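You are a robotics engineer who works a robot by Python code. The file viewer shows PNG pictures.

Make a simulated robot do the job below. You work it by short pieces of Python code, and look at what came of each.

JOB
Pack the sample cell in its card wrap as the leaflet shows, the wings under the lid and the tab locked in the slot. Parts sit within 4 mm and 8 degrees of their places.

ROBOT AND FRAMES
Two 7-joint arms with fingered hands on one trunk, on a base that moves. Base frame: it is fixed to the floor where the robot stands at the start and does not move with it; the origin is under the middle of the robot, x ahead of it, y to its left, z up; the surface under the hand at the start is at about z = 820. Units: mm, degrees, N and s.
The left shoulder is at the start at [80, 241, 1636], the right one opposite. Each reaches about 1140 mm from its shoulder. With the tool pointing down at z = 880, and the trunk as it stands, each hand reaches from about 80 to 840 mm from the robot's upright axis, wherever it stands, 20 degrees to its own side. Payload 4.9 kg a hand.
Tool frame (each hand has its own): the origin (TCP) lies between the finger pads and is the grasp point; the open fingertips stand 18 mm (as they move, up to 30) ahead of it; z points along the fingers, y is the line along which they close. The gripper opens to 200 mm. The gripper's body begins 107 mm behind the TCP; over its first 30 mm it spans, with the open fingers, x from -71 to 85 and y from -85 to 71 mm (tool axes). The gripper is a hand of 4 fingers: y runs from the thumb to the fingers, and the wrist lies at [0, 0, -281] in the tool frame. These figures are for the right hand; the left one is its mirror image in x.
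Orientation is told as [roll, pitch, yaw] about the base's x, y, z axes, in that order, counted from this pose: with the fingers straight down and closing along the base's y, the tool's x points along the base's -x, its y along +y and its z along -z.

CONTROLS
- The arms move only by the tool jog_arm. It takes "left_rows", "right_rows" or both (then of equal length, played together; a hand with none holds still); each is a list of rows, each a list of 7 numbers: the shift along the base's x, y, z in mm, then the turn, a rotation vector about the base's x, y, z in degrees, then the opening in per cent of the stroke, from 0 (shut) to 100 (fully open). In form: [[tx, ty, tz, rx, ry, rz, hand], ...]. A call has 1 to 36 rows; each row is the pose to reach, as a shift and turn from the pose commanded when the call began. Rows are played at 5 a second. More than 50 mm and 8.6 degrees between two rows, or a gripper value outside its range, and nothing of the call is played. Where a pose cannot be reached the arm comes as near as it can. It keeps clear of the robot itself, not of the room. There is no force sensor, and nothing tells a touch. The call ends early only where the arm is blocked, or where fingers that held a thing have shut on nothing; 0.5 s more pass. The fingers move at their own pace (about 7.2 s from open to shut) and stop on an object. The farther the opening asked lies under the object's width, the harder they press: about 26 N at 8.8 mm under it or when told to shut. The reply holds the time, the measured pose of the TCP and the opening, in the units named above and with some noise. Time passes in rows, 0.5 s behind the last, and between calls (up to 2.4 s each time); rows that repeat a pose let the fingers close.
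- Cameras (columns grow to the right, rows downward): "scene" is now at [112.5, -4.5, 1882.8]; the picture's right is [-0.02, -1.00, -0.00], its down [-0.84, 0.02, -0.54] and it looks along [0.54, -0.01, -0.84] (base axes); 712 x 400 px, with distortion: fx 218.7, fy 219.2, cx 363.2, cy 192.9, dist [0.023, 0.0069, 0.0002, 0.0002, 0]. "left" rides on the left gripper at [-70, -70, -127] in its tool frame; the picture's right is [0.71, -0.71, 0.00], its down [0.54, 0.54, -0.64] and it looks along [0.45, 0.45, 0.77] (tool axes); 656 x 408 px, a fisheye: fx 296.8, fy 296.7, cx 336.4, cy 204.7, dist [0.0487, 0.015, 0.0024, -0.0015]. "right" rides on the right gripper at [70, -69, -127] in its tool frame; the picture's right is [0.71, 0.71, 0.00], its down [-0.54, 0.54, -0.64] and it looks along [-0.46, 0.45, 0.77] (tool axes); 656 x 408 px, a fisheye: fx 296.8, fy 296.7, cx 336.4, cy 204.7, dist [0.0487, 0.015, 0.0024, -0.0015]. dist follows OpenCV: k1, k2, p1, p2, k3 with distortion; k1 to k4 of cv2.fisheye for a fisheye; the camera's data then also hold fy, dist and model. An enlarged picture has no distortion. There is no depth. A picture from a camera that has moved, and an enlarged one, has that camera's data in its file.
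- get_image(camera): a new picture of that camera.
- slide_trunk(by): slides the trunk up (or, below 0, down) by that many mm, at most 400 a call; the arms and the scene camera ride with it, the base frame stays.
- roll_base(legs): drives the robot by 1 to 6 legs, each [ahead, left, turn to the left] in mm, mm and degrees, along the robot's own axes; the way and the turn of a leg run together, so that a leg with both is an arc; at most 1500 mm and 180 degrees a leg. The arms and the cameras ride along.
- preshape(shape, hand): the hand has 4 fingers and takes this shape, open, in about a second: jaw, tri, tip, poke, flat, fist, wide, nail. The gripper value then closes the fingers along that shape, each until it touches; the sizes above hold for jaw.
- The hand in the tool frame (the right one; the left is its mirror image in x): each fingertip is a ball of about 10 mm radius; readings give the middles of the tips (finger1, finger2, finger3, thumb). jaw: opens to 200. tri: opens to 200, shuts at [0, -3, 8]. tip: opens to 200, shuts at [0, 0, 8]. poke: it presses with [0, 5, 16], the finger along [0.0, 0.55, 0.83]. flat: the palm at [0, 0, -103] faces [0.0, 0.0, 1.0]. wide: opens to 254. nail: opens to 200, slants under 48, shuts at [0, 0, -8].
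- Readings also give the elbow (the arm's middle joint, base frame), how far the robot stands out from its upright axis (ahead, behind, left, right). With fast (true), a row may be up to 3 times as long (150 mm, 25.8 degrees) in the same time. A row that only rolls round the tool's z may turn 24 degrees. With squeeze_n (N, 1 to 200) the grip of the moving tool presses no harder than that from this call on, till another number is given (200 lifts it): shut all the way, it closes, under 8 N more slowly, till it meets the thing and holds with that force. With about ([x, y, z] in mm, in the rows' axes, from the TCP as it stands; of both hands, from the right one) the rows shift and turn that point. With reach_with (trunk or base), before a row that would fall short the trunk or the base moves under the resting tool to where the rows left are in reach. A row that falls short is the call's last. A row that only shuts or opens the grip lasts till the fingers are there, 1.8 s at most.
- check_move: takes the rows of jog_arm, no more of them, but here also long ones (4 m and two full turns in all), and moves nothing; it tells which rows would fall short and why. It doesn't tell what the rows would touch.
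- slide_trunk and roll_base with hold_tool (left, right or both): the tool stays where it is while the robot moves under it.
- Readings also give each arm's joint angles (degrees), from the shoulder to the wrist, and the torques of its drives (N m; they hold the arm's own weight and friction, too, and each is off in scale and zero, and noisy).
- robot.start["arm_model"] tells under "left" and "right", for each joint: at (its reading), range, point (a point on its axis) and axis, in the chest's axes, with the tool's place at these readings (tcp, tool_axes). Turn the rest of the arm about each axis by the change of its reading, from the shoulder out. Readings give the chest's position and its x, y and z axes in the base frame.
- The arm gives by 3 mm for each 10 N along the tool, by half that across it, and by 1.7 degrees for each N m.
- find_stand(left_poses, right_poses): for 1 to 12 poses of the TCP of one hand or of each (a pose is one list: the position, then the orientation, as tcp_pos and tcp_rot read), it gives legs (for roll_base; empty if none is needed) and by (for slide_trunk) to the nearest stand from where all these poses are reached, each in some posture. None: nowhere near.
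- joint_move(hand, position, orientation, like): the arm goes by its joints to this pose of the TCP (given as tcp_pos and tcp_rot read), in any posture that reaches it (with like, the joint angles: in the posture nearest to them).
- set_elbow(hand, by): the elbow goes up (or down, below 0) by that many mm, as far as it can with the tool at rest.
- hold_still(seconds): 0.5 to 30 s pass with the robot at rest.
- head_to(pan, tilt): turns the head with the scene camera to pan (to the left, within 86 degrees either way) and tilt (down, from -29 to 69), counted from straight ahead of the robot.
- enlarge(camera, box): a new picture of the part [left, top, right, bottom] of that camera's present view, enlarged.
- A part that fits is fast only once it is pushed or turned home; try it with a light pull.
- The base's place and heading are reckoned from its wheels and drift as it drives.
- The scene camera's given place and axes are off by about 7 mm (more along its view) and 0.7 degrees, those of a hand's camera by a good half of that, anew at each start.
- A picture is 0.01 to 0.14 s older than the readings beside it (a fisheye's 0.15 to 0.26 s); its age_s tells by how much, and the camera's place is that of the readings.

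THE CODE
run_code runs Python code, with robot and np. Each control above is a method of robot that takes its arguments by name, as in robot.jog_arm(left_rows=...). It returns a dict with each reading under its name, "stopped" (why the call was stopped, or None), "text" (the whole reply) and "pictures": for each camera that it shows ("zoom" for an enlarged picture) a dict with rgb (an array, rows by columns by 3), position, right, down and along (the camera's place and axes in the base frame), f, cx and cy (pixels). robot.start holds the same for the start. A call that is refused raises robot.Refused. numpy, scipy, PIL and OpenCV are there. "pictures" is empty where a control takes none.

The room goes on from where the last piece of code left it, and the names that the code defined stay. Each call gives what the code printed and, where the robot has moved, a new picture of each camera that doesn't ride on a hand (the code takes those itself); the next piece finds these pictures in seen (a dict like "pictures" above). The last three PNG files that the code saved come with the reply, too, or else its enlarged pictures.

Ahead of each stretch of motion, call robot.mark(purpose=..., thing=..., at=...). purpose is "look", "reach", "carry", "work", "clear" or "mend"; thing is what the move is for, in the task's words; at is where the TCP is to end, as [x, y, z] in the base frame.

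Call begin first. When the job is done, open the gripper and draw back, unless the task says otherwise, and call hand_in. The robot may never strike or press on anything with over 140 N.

Request:
begin()

```text
The code runs in /workdir/runs/start0.
clock: 0.0
left_tcp_pos: [669.9, 141.2, 1094.9]
left_tcp_rot: [0.1, 0.1, 0.0]
left_width: 200.1
left_shape: jaw
left_fingertips: [[-110.4, 0.2, 8.2], [0.4, 109.7, 8.2], [109.5, 0.1, 7.7], [-0.2, -110.1, 8.2]]
left_joint angles: [-20.4, 22.2, 14.2, 94.2, -5.9, -115.5, 94.6]
left_joint torques: [2.55, 17.57, 2.18, 12.25, 0.34, 0.02, -0.51]
left_elbow: [275.5, 179.9, 1236.3]
right_tcp_pos: [593.1, -328.3, 1086.2]
right_tcp_rot: [0.2, 0.1, 0.0]
right_width: 199.9
right_shape: jaw
right_fingertips: [[108.4, -0.5, 8.0], [0.4, 109.2, 8.1], [-108.8, 0.0, 8.4], [0.0, -110.1, 7.8]]
right_joint angles: [60.7, 79.3, -116.7, 106.8, 70.7, -68.2, -37.5]
right_joint torques: [1.09, 24.61, 12.8, 0.15, 0.15, 0.16, -0.01]
right_elbow: [328.5, -602.3, 1535.4]
trunk travel left (down, up): [-654.0, 186.0]
robot x, y, heading: [2.4, 1.7, 0.1]
stands out: [791.0, 300.0, 339.0, 687.0]
chest position: [6.9, -2.0, 1635.0]
chest axes: [[1.0, 0.0, -0.0043], [0.0, 1.0, 0.0017], [0.0043, -0.0017, 1.0]]
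head pan, tilt: [-1.1, 57.0]
at 0 s; pictures: scene
```

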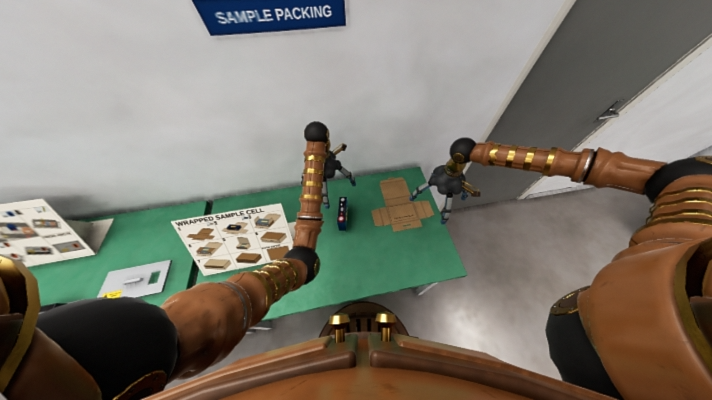

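```python
from PIL import Image
def save(p,name):
    Image.fromarray(np.asarray(p['rgb']).astype('uint8')).save(name)
r=robot.enlarge(camera='scene',box=[165,195,305,285]); save(r['pictures']['zoom'],'leaf.png'); print(r['text'])
r=robot.enlarge(camera='scene',box=[325,165,445,245]); save(r['pictures']['zoom'],'wrap.png'); print(r['text'])
print({k:(v if k!='rgb' else v.shape) for k,v in r['pictures']['zoom'].items()})
print(robot.start.keys()); print(robot.start['arm_model'])
```

```text
4.45 times; it has an f, cx and cy of its own
4.99 times; it has an f, cx and cy of its own
{'position': array([ 112.5,   -4.5, 1882.8]), 'right': array([-0.0193, -0.9998, -0.0016]), 'down': array([-0.8406,  0.0171, -0.5414]), 'along': array([ 0.5413, -0.0091, -0.8408]), 'f': 1090.4, 'cx': 247.9, 'cy': 138.7, 'age_s': 0.073, 'rgb': (398, 712, 3)}
dict_keys(['stopped', 'text', 'clock', 'left_tcp_pos', 'left_tcp_rot', 'left_width', 'left_shape', 'left_fingertips', 'left_joint angles', 'left_joint torques', 'left_elbow', 'right_tcp_pos', 'right_tcp_rot', 'right_width', 'right_shape', 'right_fingertips', 'right_joint angles', 'right_joint torques', 'right_elbow', 'trunk travel left (down, up)', 'robot x, y, heading', 'stands out', 'chest position', 'chest axes', 'head pan, tilt', 'pictures', 'arm_model'])
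{'left': {'at': [-20.41, 22.2, 14.24, 94.24, -5.89, -115.52, 94.62], 'range': [[-107.0, 107.0], [-66.0, 124.0], [-147.0, 147.0], [2.0, 147.0], [-164.0, 164.0], [-115.0, 115.0], [-172.0, 172.0]], 'point': [[72.5, 243.9, 110.4], [73.0, 243.7, 0.1], [121.1, 225.8, -123.9], [271.5, 180.7, -397.9], [407.5, 165.4, -377.1], [659.1, 145.3, -254.2], [659.6, 145.1, -324.2]], 'axis': [[-0.0043, 0.0017, 1.0], [-0.3487, -0.9372, 0.0001], [-0.3581, 0.1333, 0.9241], [-0.125, -0.9877, 0.0941], [-0.8963, 0.0717, -0.4377], [-0.0806, -0.9967, 0.0017], [-0.0074, 0.0023, 1.0]], 'slides': [False, False, False, False, False, False, False], 'tcp': [661.1, 144.7, -534.9], 'tool_axes': [[-1.0, 0.0001, -0.0074], [0.0001, 1.0, -0.0023], [0.0074, -0.0023, -1.0]]}, 'right': {'at': [60.65, 79.35, -116.75, 106.8, 70.67, -68.2, -37.51], 'range': [[-107.0, 107.0], [-66.0, 124.0], [-147.0, 147.0], [2.0, 147.0], [-164.0, 164.0], [-115.0, 115.0], [-172.0, 172.0]], 'point': [[72.5, -238.0, 111.2], [73.0, -238.2, 0.9], [137.7, -353.2, -23.5], [319.4, -600.4, -98.5], [422.4, -531.1, -159.6], [582.0, -324.6, -263.1], [582.5, -324.8, -333.1]], 'axis': [[0.0043, -0.0017, -1.0], [-0.8717, -0.4901, -0.0029], [0.4824, -0.857, -0.1813], [0.4695, 0.0782, 0.8795], [0.5685, 0.7354, -0.3688], [0.7929, -0.6092, 0.0073], [0.0075, -0.0023, -1.0]], 'slides': [False, False, False, False, False, False, False], 'tcp': [584.1, -325.3, -543.8], 'tool_axes': [[-1.0, 0.0004, -0.0075], [0.0004, 1.0, -0.0022], [0.0075, -0.0023, -1.0]]}}
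at 0 s; pictures: leaf.png, wrap.png
```

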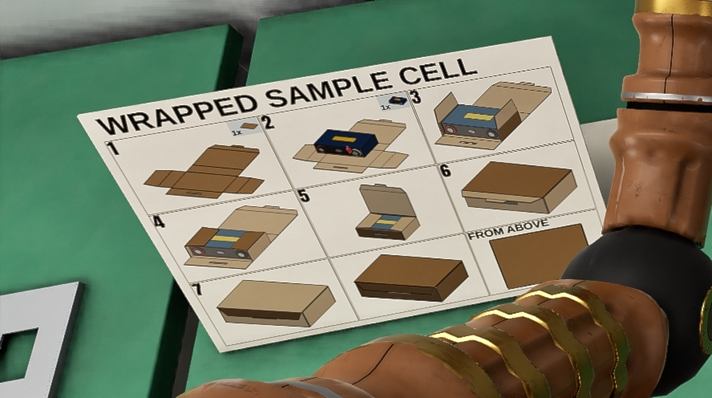

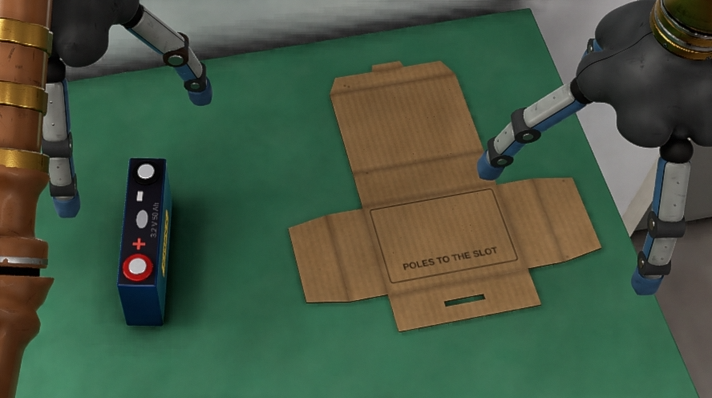

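```python
def zoom(box,name,cam='scene',up=2):
    r=robot.enlarge(camera=cam,box=box); p=r['pictures']['zoom']
    im=Image.fromarray(np.asarray(p['rgb']).astype('uint8'))
    if up!=1: im=im.resize((im.width*up,im.height*up),Image.LANCZOS)
    im.save(name); print(r['text']); return p
zoom([180,212,250,252],'l1.png')
zoom([220,203,290,243],'l2.png')
zoom([190,235,260,275],'l3.png')
```

```text
9.99 times; it has an f, cx and cy of its own
9.99 times; it has an f, cx and cy of its own
9.97 times; it has an f, cx and cy of its own
at 0 s; pictures: l1.png, l2.png, l3.png
```

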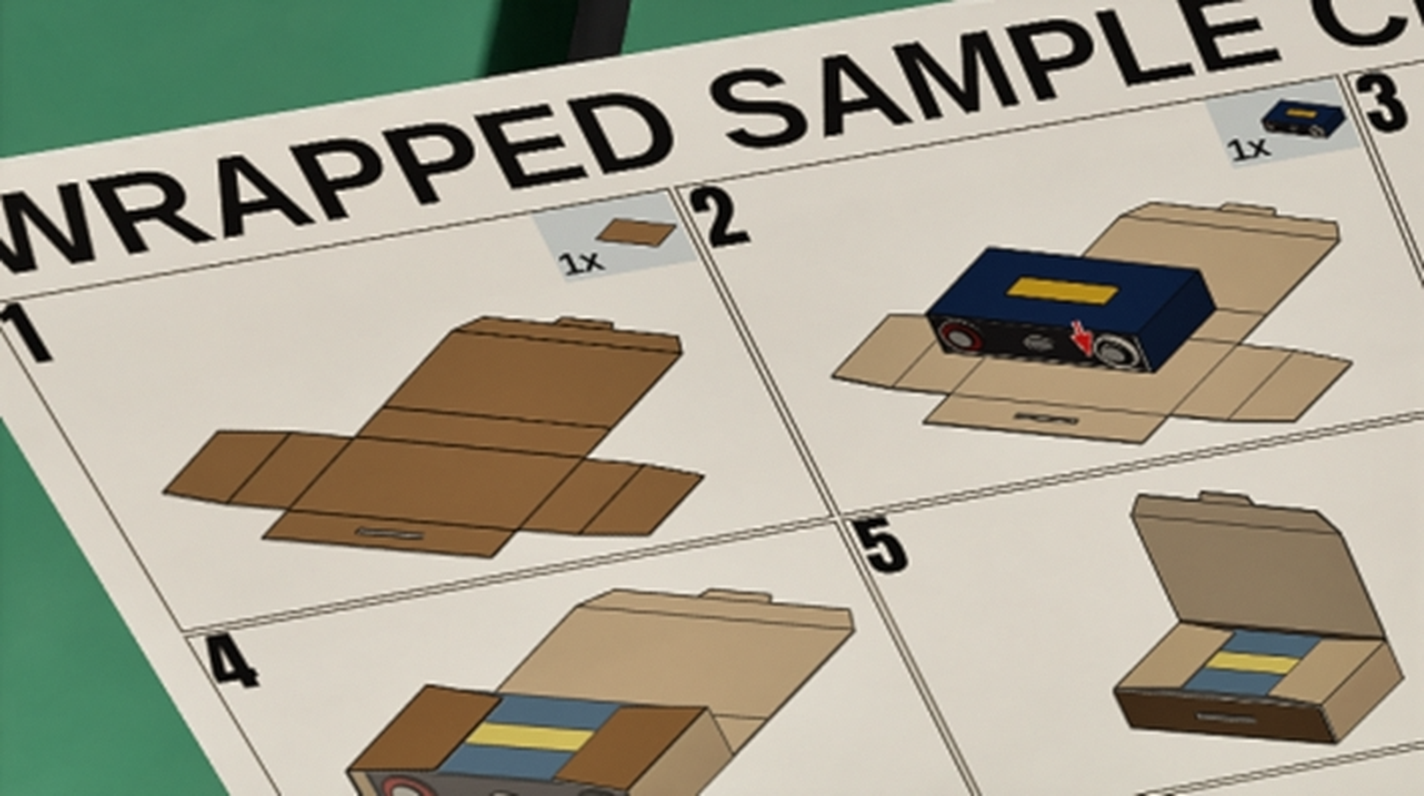

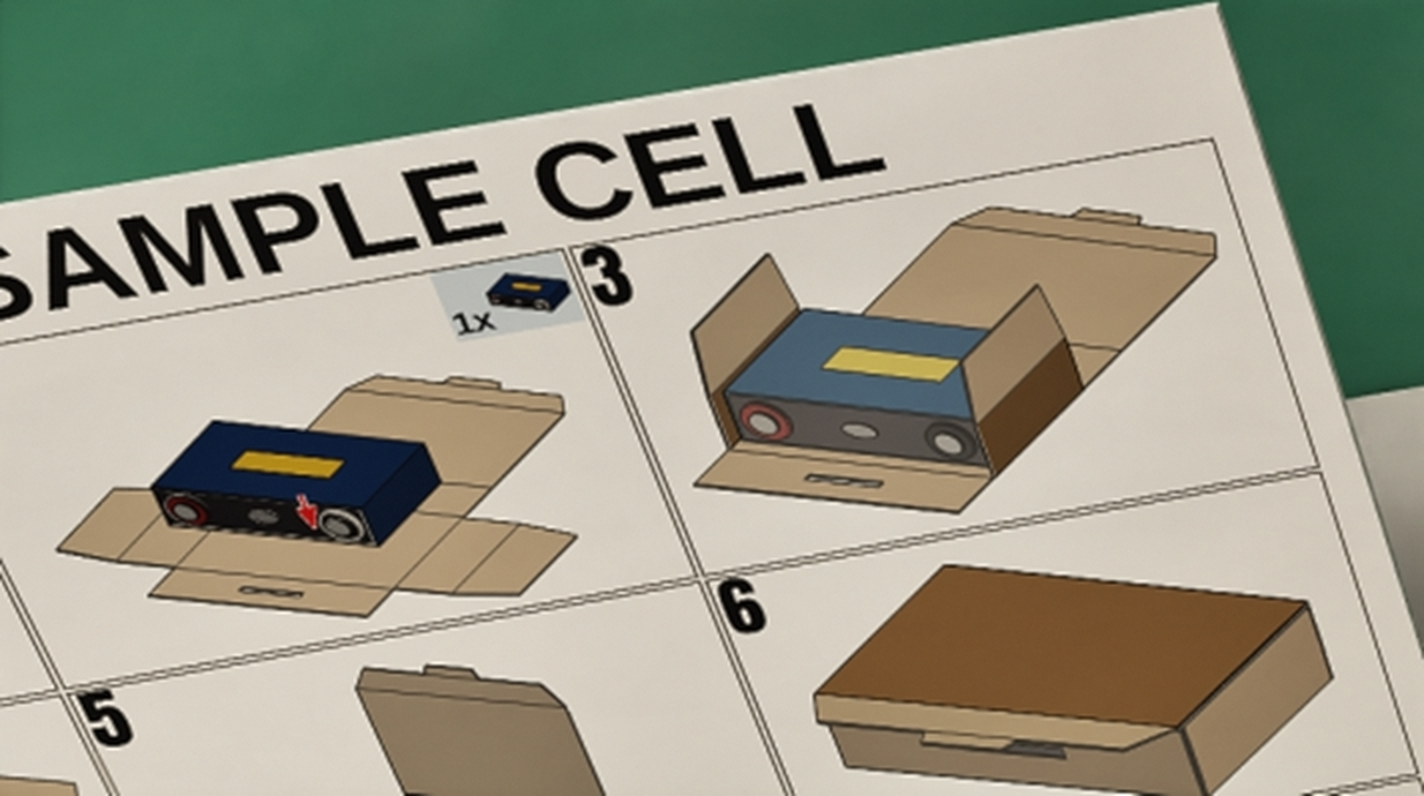

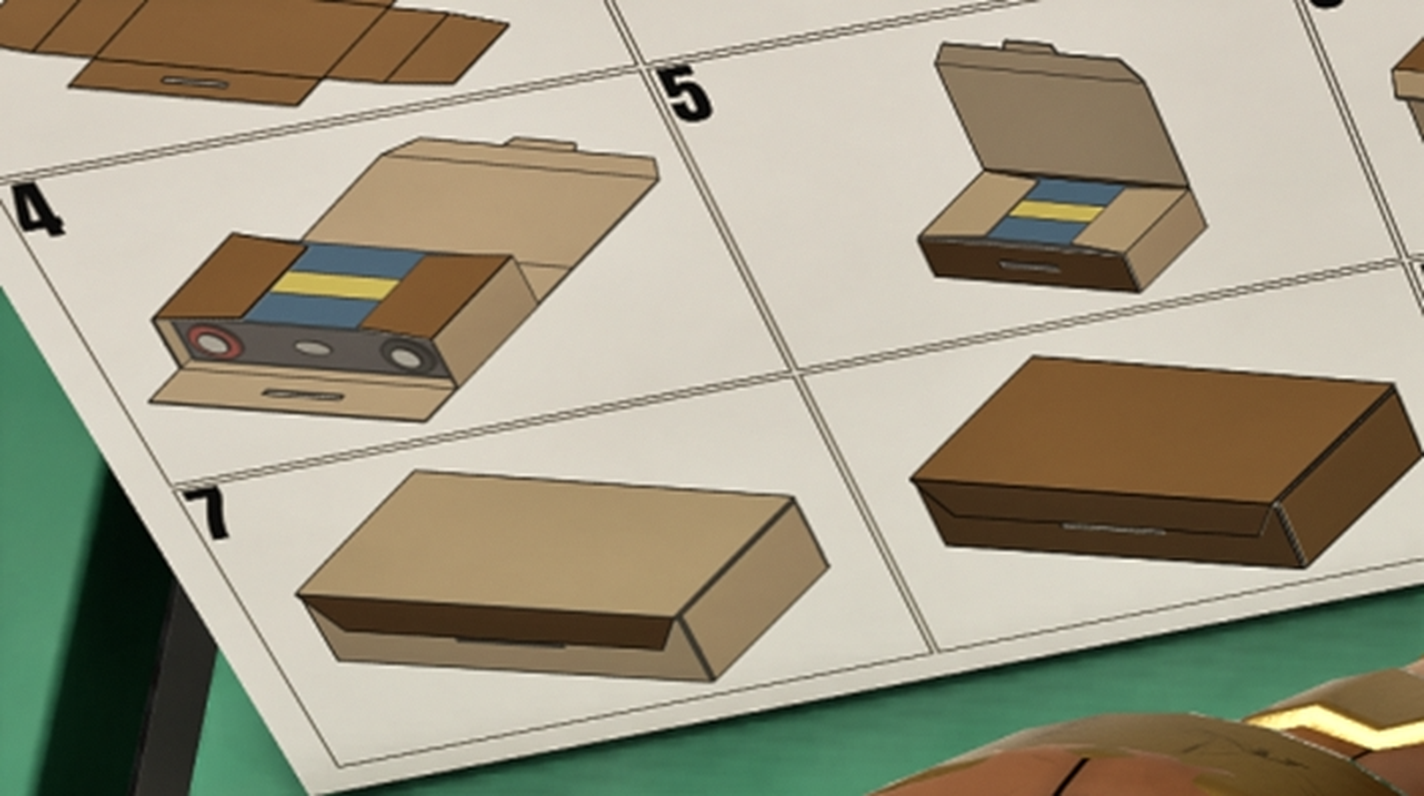

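```python
pw=zoom([355,172,455,236],'w1.png')
pr=robot.get_image(camera='right')['pictures']['right']; 
pl=robot.get_image(camera='left')['pictures']['left']
def save(p,name,up=2):
    im=Image.fromarray(np.asarray(p['rgb']).astype('uint8'))
    if up!=1: im=im.resize((im.width*up,im.height*up),Image.LANCZOS)
    im.save(name)
save(pr,'r.png'); save(pl,'l.png')
for p in (pw,pr,pl): print({k:(v if k!='rgb' else v.shape) for k,v in p.items()})
```

```text
6.23 times; it has an f, cx and cy of its own
{'position': array([ 112.5,   -4.5, 1882.8]), 'right': array([-0.0193, -0.9998, -0.0016]), 'down': array([-0.8406,  0.0171, -0.5414]), 'along': array([ 0.5413, -0.0091, -0.8408]), 'f': 1363.3, 'cx': 96.5, 'cy': 130.1, 'age_s': 0.073, 'rgb': (398, 712, 3)}
{'position': array([ 523.3, -398.3, 1212.5]), 'right': array([-0.7075,  0.7067,  0.001 ]), 'down': array([0.5417, 0.5415, 0.6429]), 'along': array([ 0.4537,  0.4555, -0.7659]), 'f': 296.8, 'cx': 336.4, 'cy': 204.7, 'fy': 296.7, 'dist': array([ 0.0487,  0.015 ,  0.0024, -0.0015]), 'model': 'fisheye', 'age_s': 0.16, 'rgb': (408, 656, 3)}
{'position': array([ 740.5,   69.6, 1221.7]), 'right': array([-7.073e-01, -7.069e-01, -5.000e-04]), 'down': array([-0.5408,  0.5407,  0.6443]), 'along': array([-0.4552,  0.4559, -0.7647]), 'f': 296.8, 'cx': 336.4, 'cy': 204.7, 'fy': 296.7, 'dist': array([ 0.0487,  0.015 ,  0.0024, -0.0015]), 'model': 'fisheye', 'age_s': 0.191, 'rgb': (408, 656, 3)}
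at 0 s; pictures: w1.png, r.png, l.png
```

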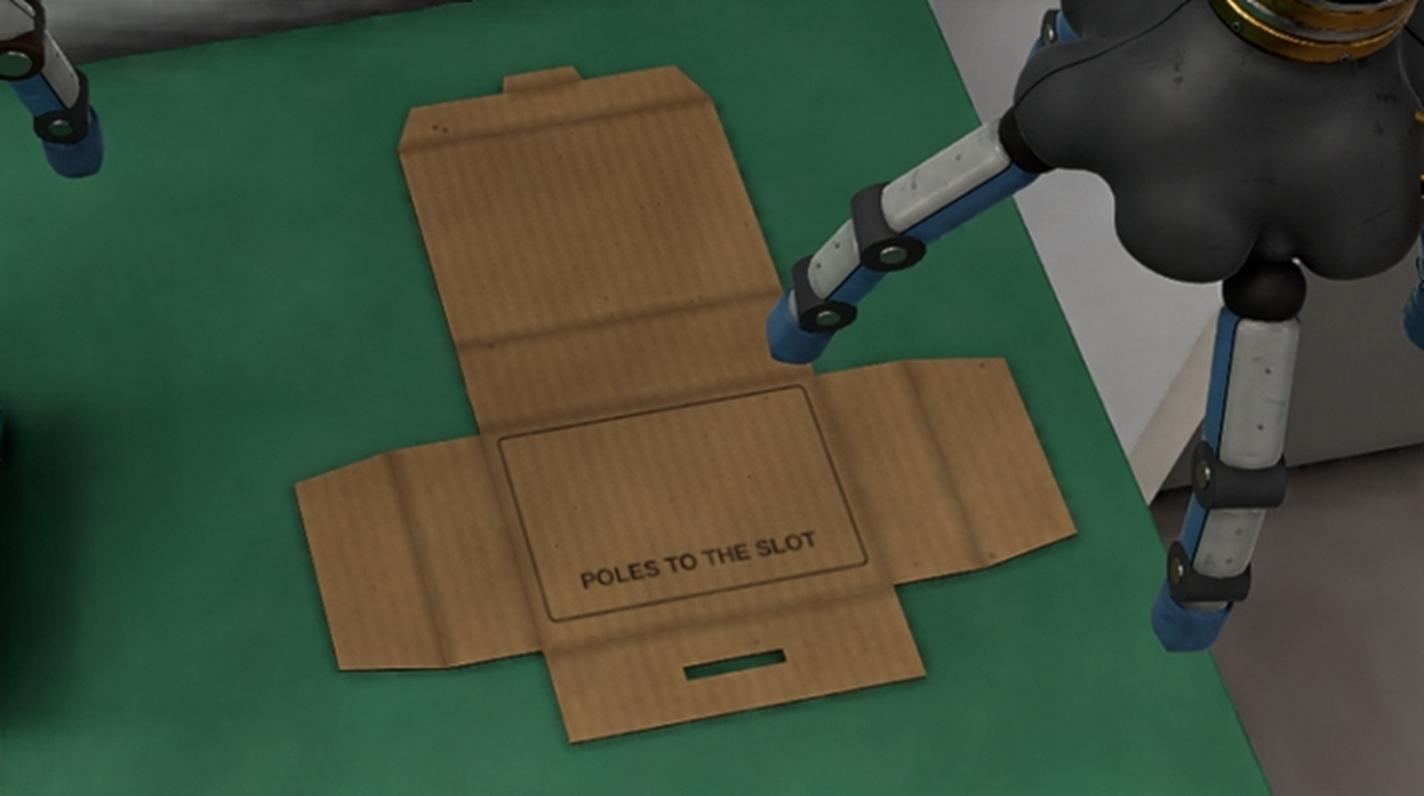

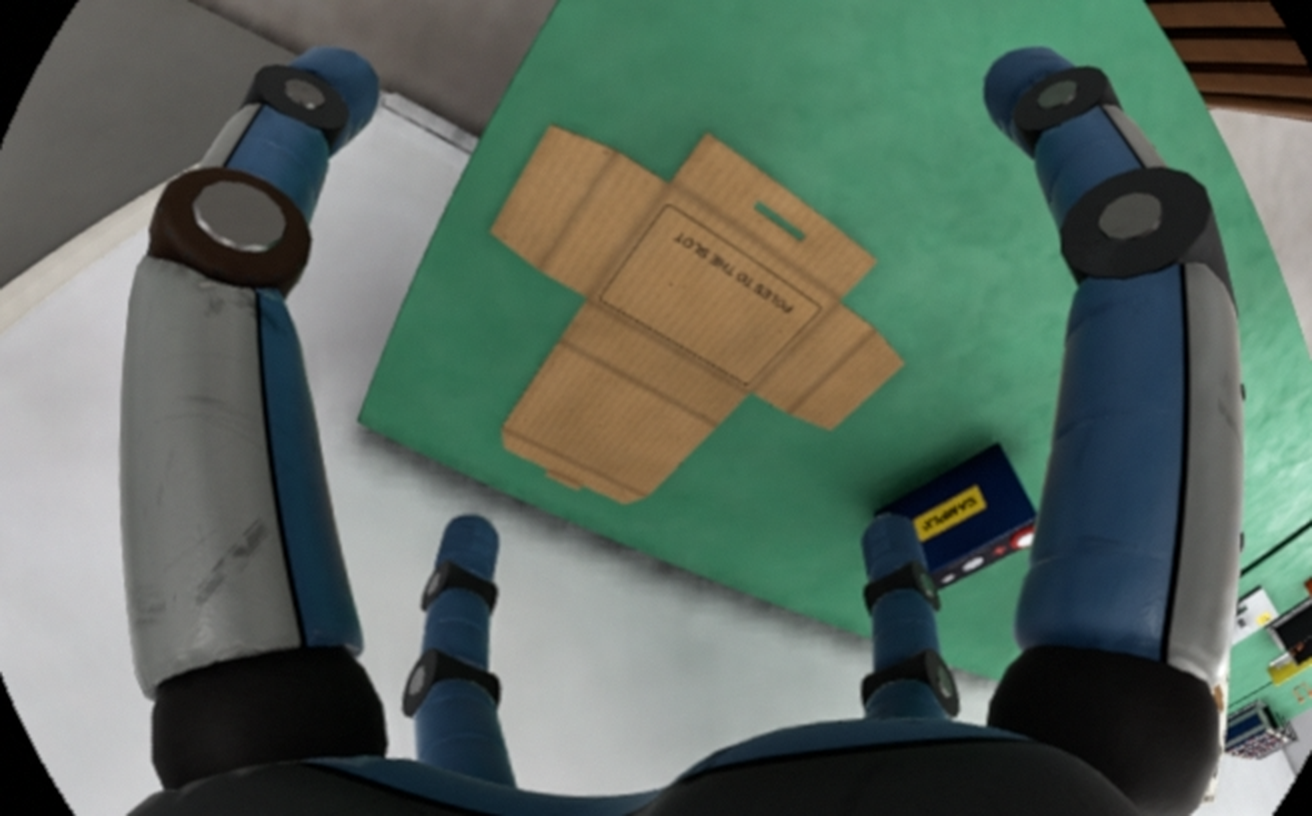

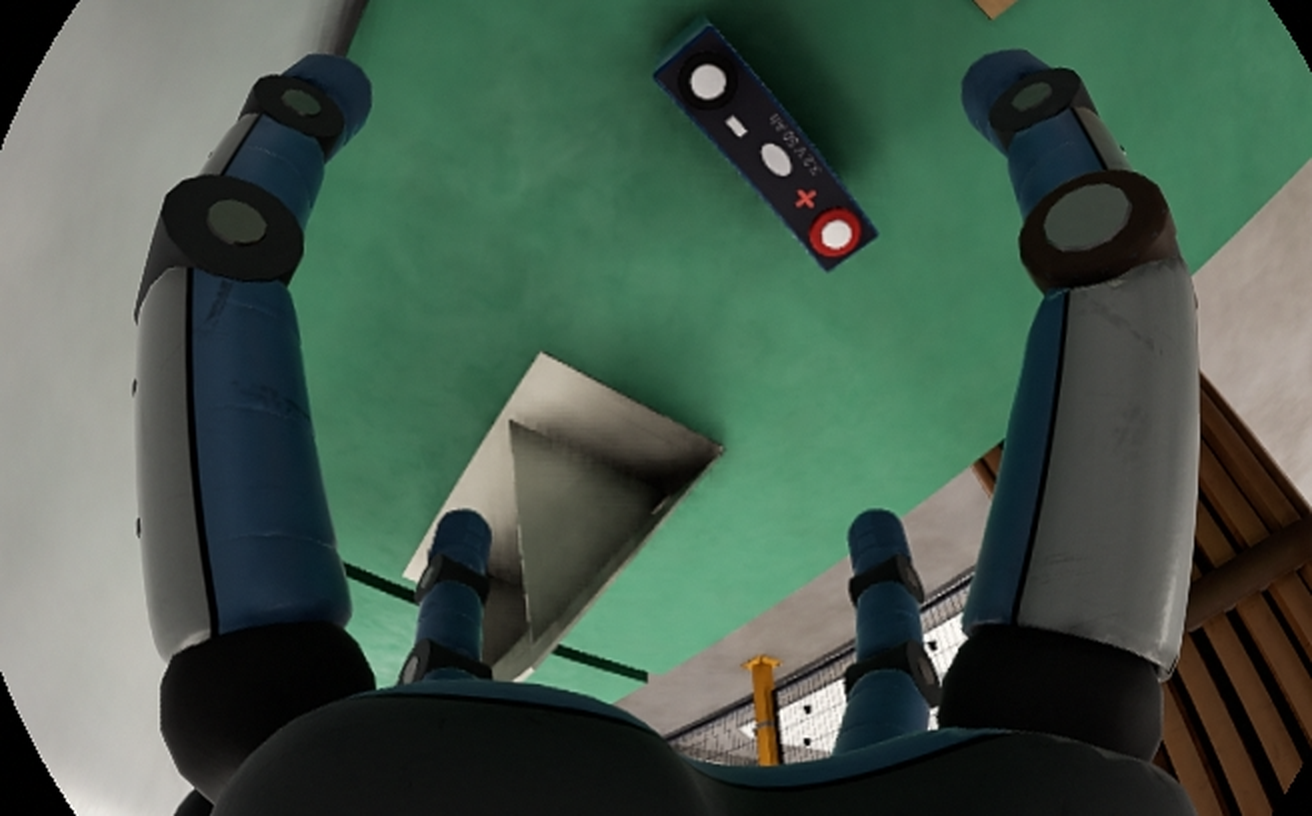

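```python
import cv2
def ray(p,u,v):
    if p.get('model')=='fisheye':
        K=np.array([[p['f'],0,p['cx']],[0,p['fy'],p['cy']],[0,0,1.]])
        x,y=cv2.fisheye.undistortPoints(np.array([[[u,v]]],float),K,np.array(p['dist'],float))[0,0]
    elif 'dist' in p and p['dist'] is not None:
        K=np.array([[p['f'],0,p['cx']],[0,p['fy'],p['cy']],[0,0,1.]])
        x,y=cv2.undistortPoints(np.array([[[u,v]]],float),K,np.array(p['dist'],float))[0,0]
    else:
        x=(u-p['cx'])/p['f']; y=(v-p['cy'])/p['f']
    d=x*np.array(p['right'])+y*np.array(p['down'])+np.array(p['along'])
    return np.array(p['position'],float), d/np.linalg.norm(d)
def onz(p,u,v,z,up=2):
    o,d=ray(p,(u+.5)/up-.5,(v+.5)/up-.5); return o+d*(z-o[2])/d[2]
def proj(p,X,up=2):
    X=np.atleast_2d(np.array(X,float))-np.array(p['position'])
    c=np.stack([X@np.array(p['right']),X@np.array(p['down']),X@np.array(p['along'])],1)
    if p.get('model')=='fisheye':
        K=np.array([[p['f'],0,p['cx']],[0,p['fy'],p['cy']],[0,0,1.]])
        uv=cv2.fisheye.projectPoints(c[None],np.zeros(3),np.zeros(3),K,np.array(p['dist'],float))[0][0]
    elif 'dist' in p and p['dist'] is not None:
        K=np.array([[p['f'],0,p['cx']],[0,p['fy'],p['cy']],[0,0,1.]])
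        uv=cv2.projectPoints(c,np.zeros(3),np.zeros(3),K,np.array(p['dist'],float))[0][:,0]
    else:
        uv=np.stack([c[:,0]/c[:,2]*p['f']+p['cx'],c[:,1]/c[:,2]*p['f']+p['cy']],1)
    return (uv+.5)*up-.5
def tri(obs,up=2):
    A=np.zeros((3,3));b=np.zeros(3);rs=[]
    for p,u,v in obs:
        o,d=ray(p,(u+.5)/up-.5,(v+.5)/up-.5); M=np.eye(3)-np.outer(d,d); A+=M;b+=M@o; rs.append((o,M))
    X=np.linalg.solve(A,b); return X,[round(float(np.linalg.norm(M@(X-o))),1) for o,M in rs]
np.set_printoptions(precision=1,suppress=True,linewidth=160)
prz=zoom([235,55,465,260],'r1.png',cam='right')
plz=zoom([300,0,470,145],'l1.png',cam='left')
pcz=zoom([322,192,366,236],'c1.png')
```

```text
2.52 times; it has an f, cx and cy of its own
3.16 times; it has an f, cx and cy of its own
9.08 times; it has an f, cx and cy of its own
at 0 s; pictures: r1.png, l1.png, c1.png
```

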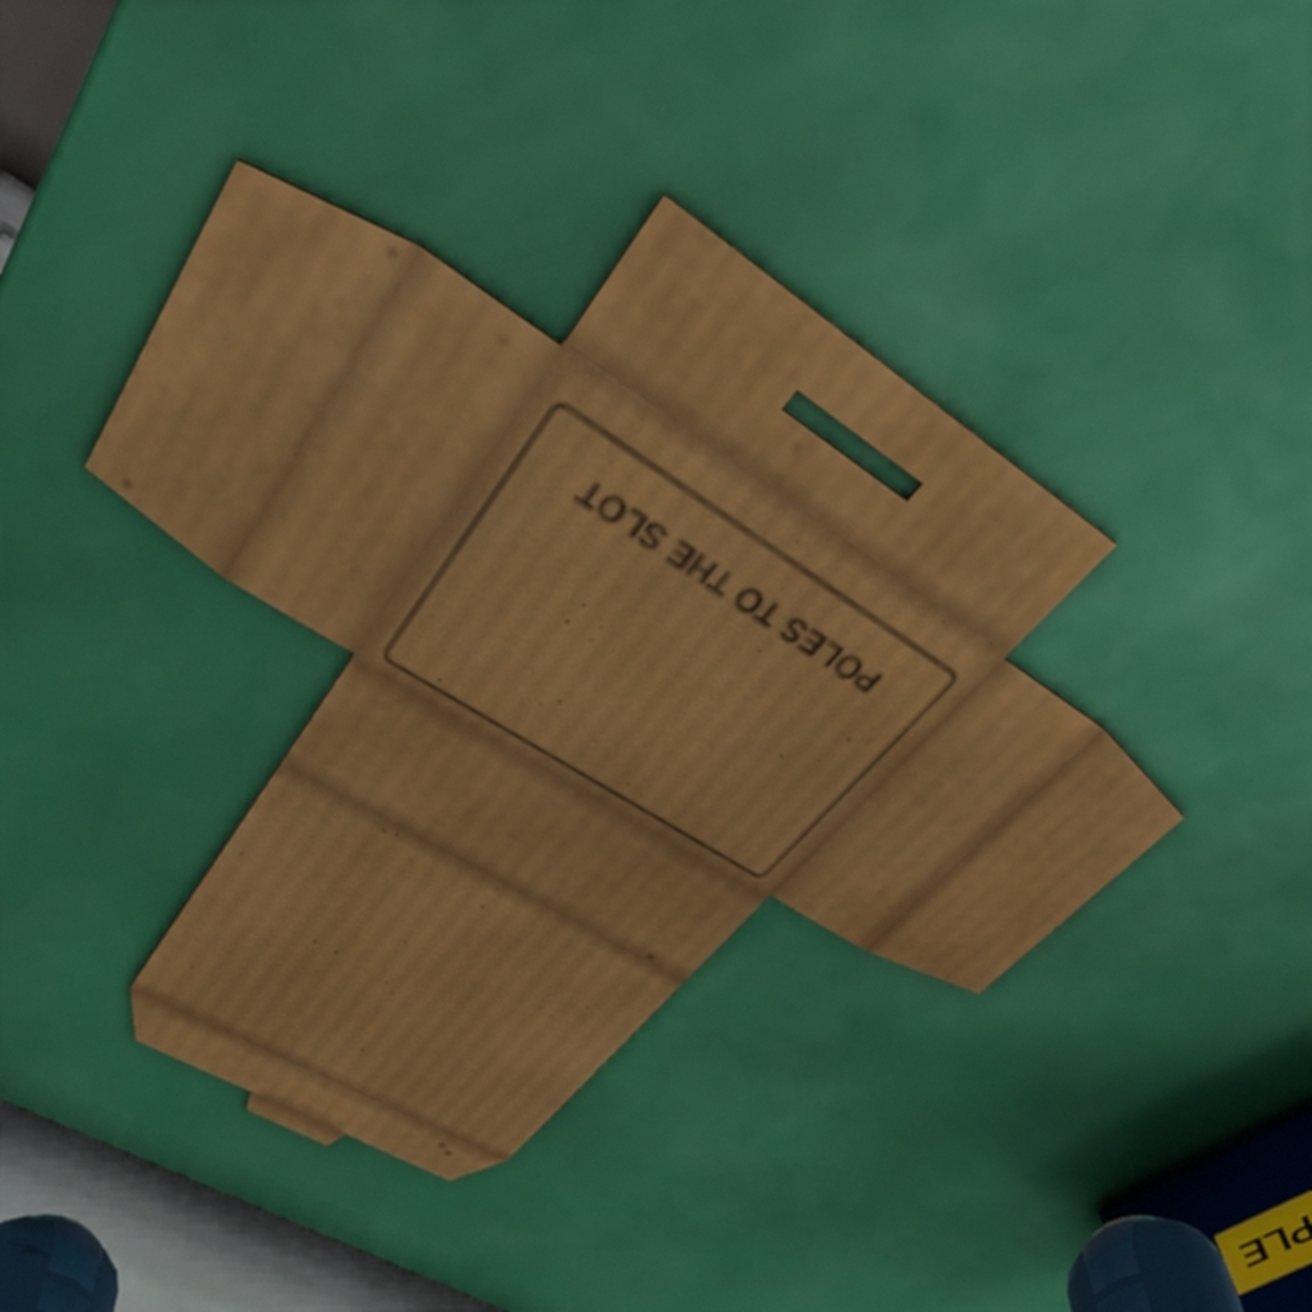

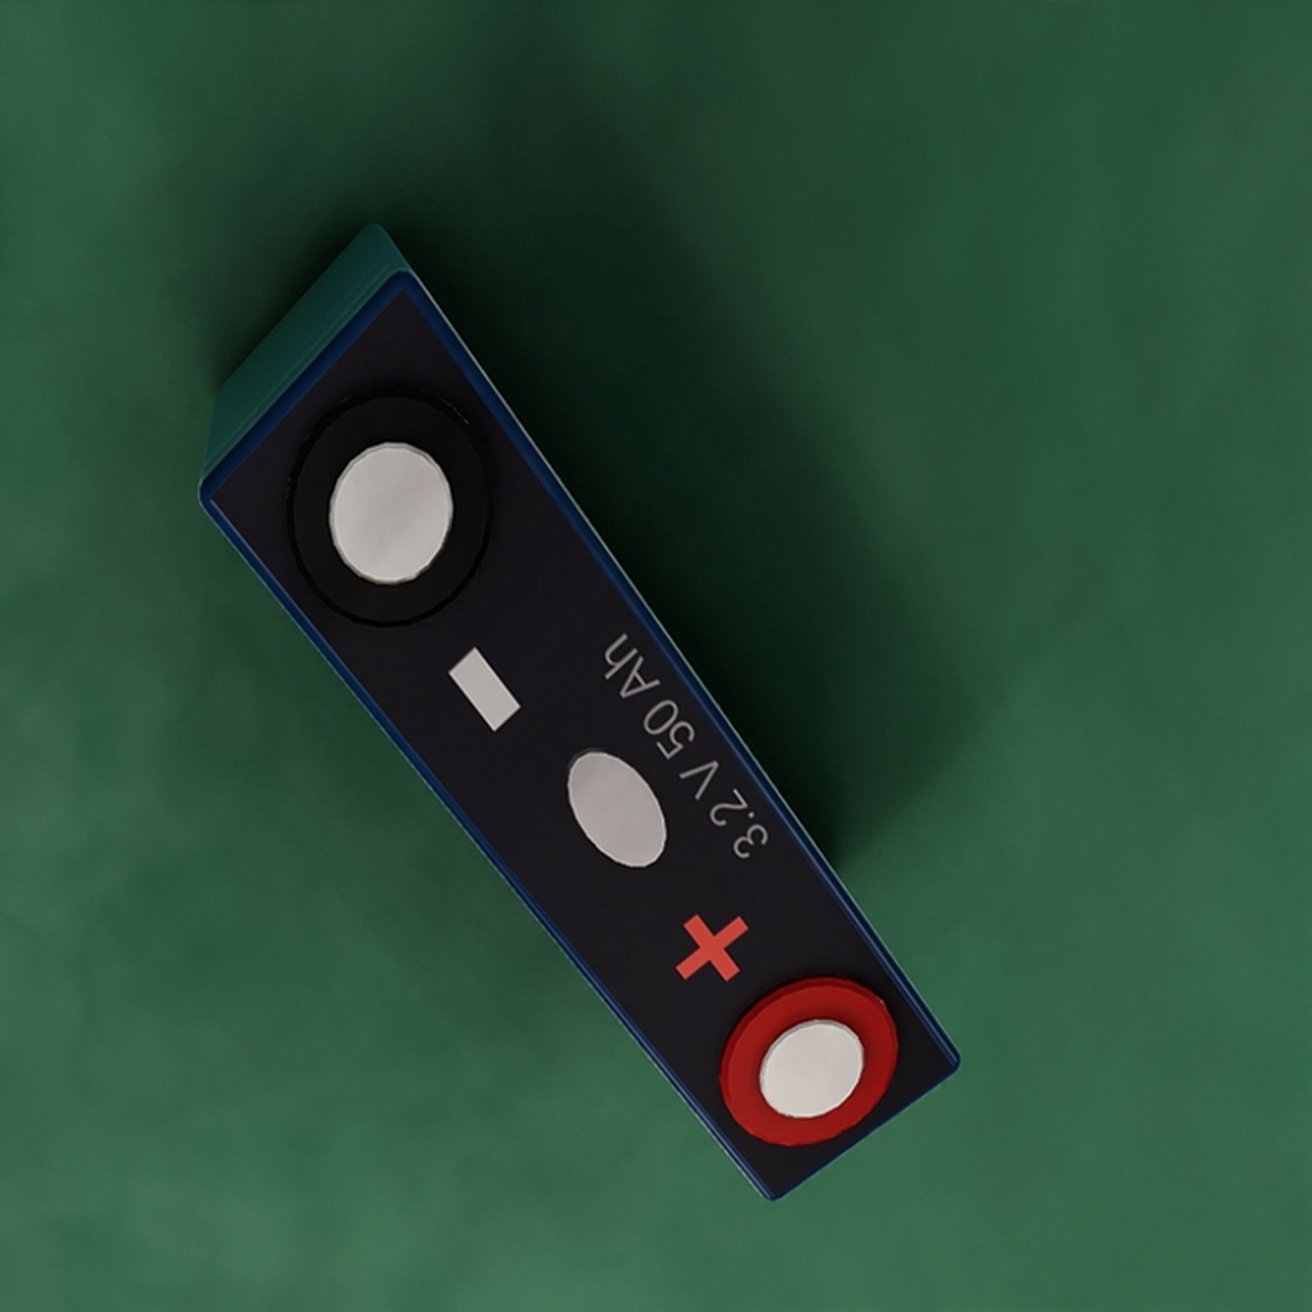

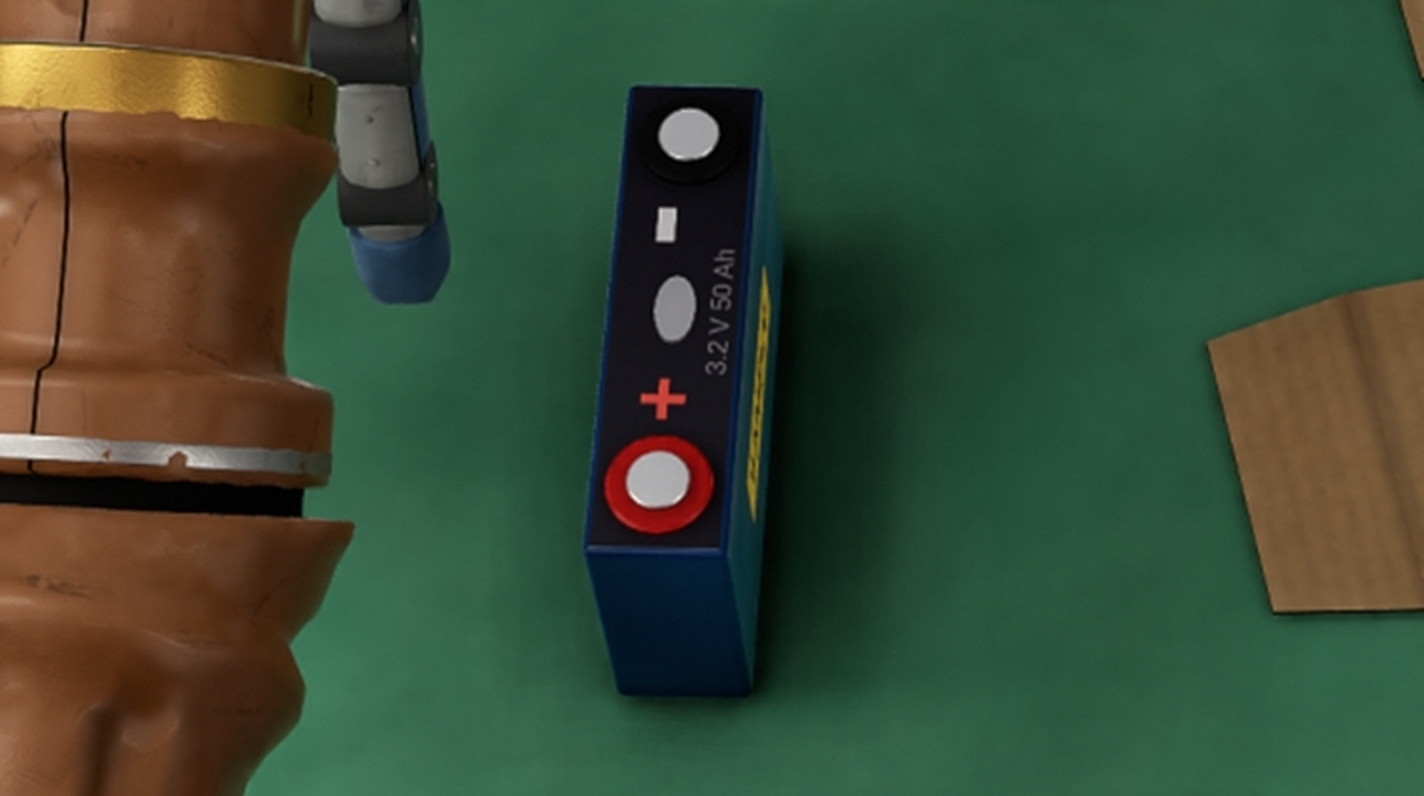

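```python
W={ # name: scene(pw), right(prz)
'fR':((926,676),(666,195)),'fL':((571,742),(1116,544)),
'bFR':((893,586),(561,344)),'bFL':((541,652),(1006,658)),
'bBR':((814,375),(353,653)),'bBL':((480,434),(772,896)),
'wRf':((1077,533),(238,160)),'wRb':((1003,358),(85,466)),
'wLf':((340,669),(1184,818)),'wLb':((295,484),(979,993)),
'sRf':((988,567),(420,245)),'sRb':((905,360),(226,578)),
'sLf':((449,666),(1106,728)),'sLb':((387,452),(867,950)),
'lidR':((713,98),(131,988)),'lidL':((398,153),(509,1161)),
'lipR':((675,66),(136,1039)),'lipL':((412,108),(452,1181)),
'tabR':((573,66),(246,1108)),'tabL':((504,76),(328,1146)),
'tabR0':((581,80),(250,1092)),'tabL0':((503,93),(346,1136)),
'slot1':((786,662),(798,391)),'slot2':((782,649),(782,409)),'slot3':((683,667),(907,501)),'slot4':((687,681),(922,484)),
'backL':((457,347),(690,980)),'backR':((782,290),(283,765)),
'oFR':((869,564),(557,402)),'oFL':((551,623),(958,676)),'oBL':((498,438),(761,879)),'oBR':((803,385),(384,657)),
}
for k,(a,b) in W.items():
    X,e=tri([(pw,*a),(prz,*b)])
    print(k,X,e,onz(pw,*a,822),onz(prz,*b,822))
C={'farL':((629,86),(198,495)),'farR':((763,89),(410,266)),'nearR':((727,553),(963,1064)),'nearL':((584,550),(772,1203)),'neg':((689,133),(391,513)),'pos':((658,479),(812,1069)),'plus':((663,398),(712,948))}
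for k,(a,b) in C.items():
    print(k,*tri([(pcz,*a),(plz,*b)]))
print(onz(pcz,619,695,820),onz(pcz,752,697,820), onz(plz,378,221,820),onz(plz,217,395,820))
```

```text
fR [ 573.4 -317.1  835.9] [1.8, 1.8] [ 581.2 -320.4  822. ] [ 573.6 -315.1  822. ]
fL [ 546.8 -167.   835.1] [2.2, 2.2] [ 554.5 -168.2  822. ] [ 545.6 -160.3  822. ]
bFR [ 615.2 -310.2  834.4] [2.0, 2.0] [ 623.2 -313.2  822. ] [ 616.3 -308.3  822. ]
bFL [ 587.9 -158.2  833.7] [2.1, 2.1] [ 595.4 -159.3  822. ] [ 587.9 -151.9  822. ]
bBR [ 719.7 -291.3  832.6] [2.3, 2.3] [ 728.5 -294.2  822. ] [ 722.6 -288.9  822. ]
bBL [ 691.1 -140.   835.3] [2.4, 2.4] [ 701.3 -141.5  822. ] [ 694.3 -132.   822. ]
wRf [ 637.2 -391.9  837.8] [1.8, 1.8] [ 646.9 -397.1  822. ] [ 640.2 -392.5  822. ]
wRb [ 726.  -376.5  833.9] [2.3, 2.3] [ 735.7 -380.8  822. ] [ 729.8 -376.2  822. ]
wLf [580.9 -73.5 835.5] [2.2, 2.2] [589.3 -73.8 822. ] [580.8 -63.3 822. ]
wLb [668.2 -57.9 835.4] [2.2, 2.2] [677.8 -58.3 822. ] [670.9 -47.1 822. ]
sRf [ 621.4 -350.7  838.7] [1.9, 1.9] [ 631.4 -355.5  822. ] [ 623.9 -349.4  822. ]
sRb [ 724.4 -331.8  836.6] [2.3, 2.3] [ 735.5 -336.4  822. ] [ 729.5 -329.6  822. ]
sLf [ 580.6 -119.1  836.2] [2.7, 2.7] [ 589.7 -119.9  822. ] [ 580.2 -110.1  822. ]
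sLb [684.1 -98.8 833.7] [2.3, 2.3] [693.  -99.7 822. ] [686.5 -90.8 822. ]
lidR [ 871.5 -263.6  834.4] [2.5, 2.5] [ 883.4 -267.6  822. ] [ 879.5 -259.2  822. ]
lidL [ 843.  -112.5  835. ] [1.8, 1.8] [ 854.3 -114.2  822. ] [ 851.6 -103.3  822. ]
lipR [ 891.9 -248.   832.8] [2.5, 2.5] [ 902.9 -251.6  822. ] [ 899.  -243.7  822. ]
lipL [ 867.3 -120.4  835.6] [2.7, 2.7] [ 880.5 -122.5  822. ] [ 876.  -111.1  822. ]
tabR [ 892.8 -199.2  832.8] [2.5, 2.5] [ 904.  -202.1  822. ] [ 899.9 -193.8  822. ]
tabL [ 886.6 -165.6  834. ] [2.6, 2.6] [ 898.6 -168.2  822. ] [ 894.6 -158.6  822. ]
tabR0 [ 885.8 -202.7  831.5] [2.2, 2.2] [ 895.5 -205.2  822. ] [ 891.9 -198.   822. ]
tabL0 [ 876.9 -164.4  834.1] [2.2, 2.2] [ 888.5 -166.9  822. ] [ 885.3 -157.3  822. ]
slot1 [ 581.  -259.9  835.1] [1.9, 1.9] [ 588.7 -262.4  822. ] [ 581.2 -256.1  822. ]
slot2 [ 586.9 -259.1  834.8] [2.0, 2.0] [ 594.7 -261.5  822. ] [ 587.1 -255.5  822. ]
slot3 [ 579.4 -216.7  834.9] [2.2, 2.2] [ 587.3 -218.6  822. ] [ 579.2 -211.7  822. ]
slot4 [ 573.5 -217.7  834.4] [1.9, 1.9] [ 580.9 -219.5  822. ] [ 573.4 -212.8  822. ]
backL [ 734.  -132.7  836.8] [3.1, 3.1] [ 746.5 -134.5  822. ] [ 738.6 -123.5  822. ]
backR [ 763.6 -282.4  834. ] [2.5, 2.5] [ 773.9 -285.9  822. ] [ 768.1 -279.1  822. ]
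oFR [ 625.7 -301.2  835.2] [1.6, 1.6] [ 633.8 -304.5  822. ] [ 627.6 -298.5  822. ]
oFL [ 600.9 -163.4  834.2] [2.0, 2.0] [ 608.7 -164.8  822. ] [ 601.5 -156.9  822. ]
oBL [ 689.1 -147.7  835.2] [2.4, 2.4] [ 699.1 -149.4  822. ] [ 692.3 -140.   822. ]
oBR [ 713.1 -284.9  835.3] [2.3, 2.3] [ 723.4 -288.5  822. ] [ 717.1 -281.6  822. ]
farL [714.9 109.4 914.3] [0.0, 0.0]
farR [713.1  70.8 914.4] [0.1, 0.1]
nearR [566.8  77.5 916. ] [0.2, 0.2]
nearL [568.4 115.4 916.1] [0.0, 0.0]
neg [695.   91.1 920.6] [0.0, 0.0]
pos [586.5  95.9 920.9] [0.0, 0.0]
plus [612.9  95.9 917. ] [0.0, 0.0]
[567.9 115.2 820. ] [566.5  77.  820. ] [713.1  70.7 820. ] [715.3 107.9 820. ]
at 0 s; pictures: none, as the robot has not moved
```

```python
a=zoom([255,215,325,260],'a.png',cam='right')
b=zoom([360,85,445,150],'b.png',cam='right')
c=zoom([200,245,270,345],'c.png',cam='right')
```

```text
8.25 times; it has an f, cx and cy of its own
6.93 times; it has an f, cx and cy of its own
5.52 times; it has an f, cx and cy of its own
at 0 s; pictures: a.png, b.png, c.png
```

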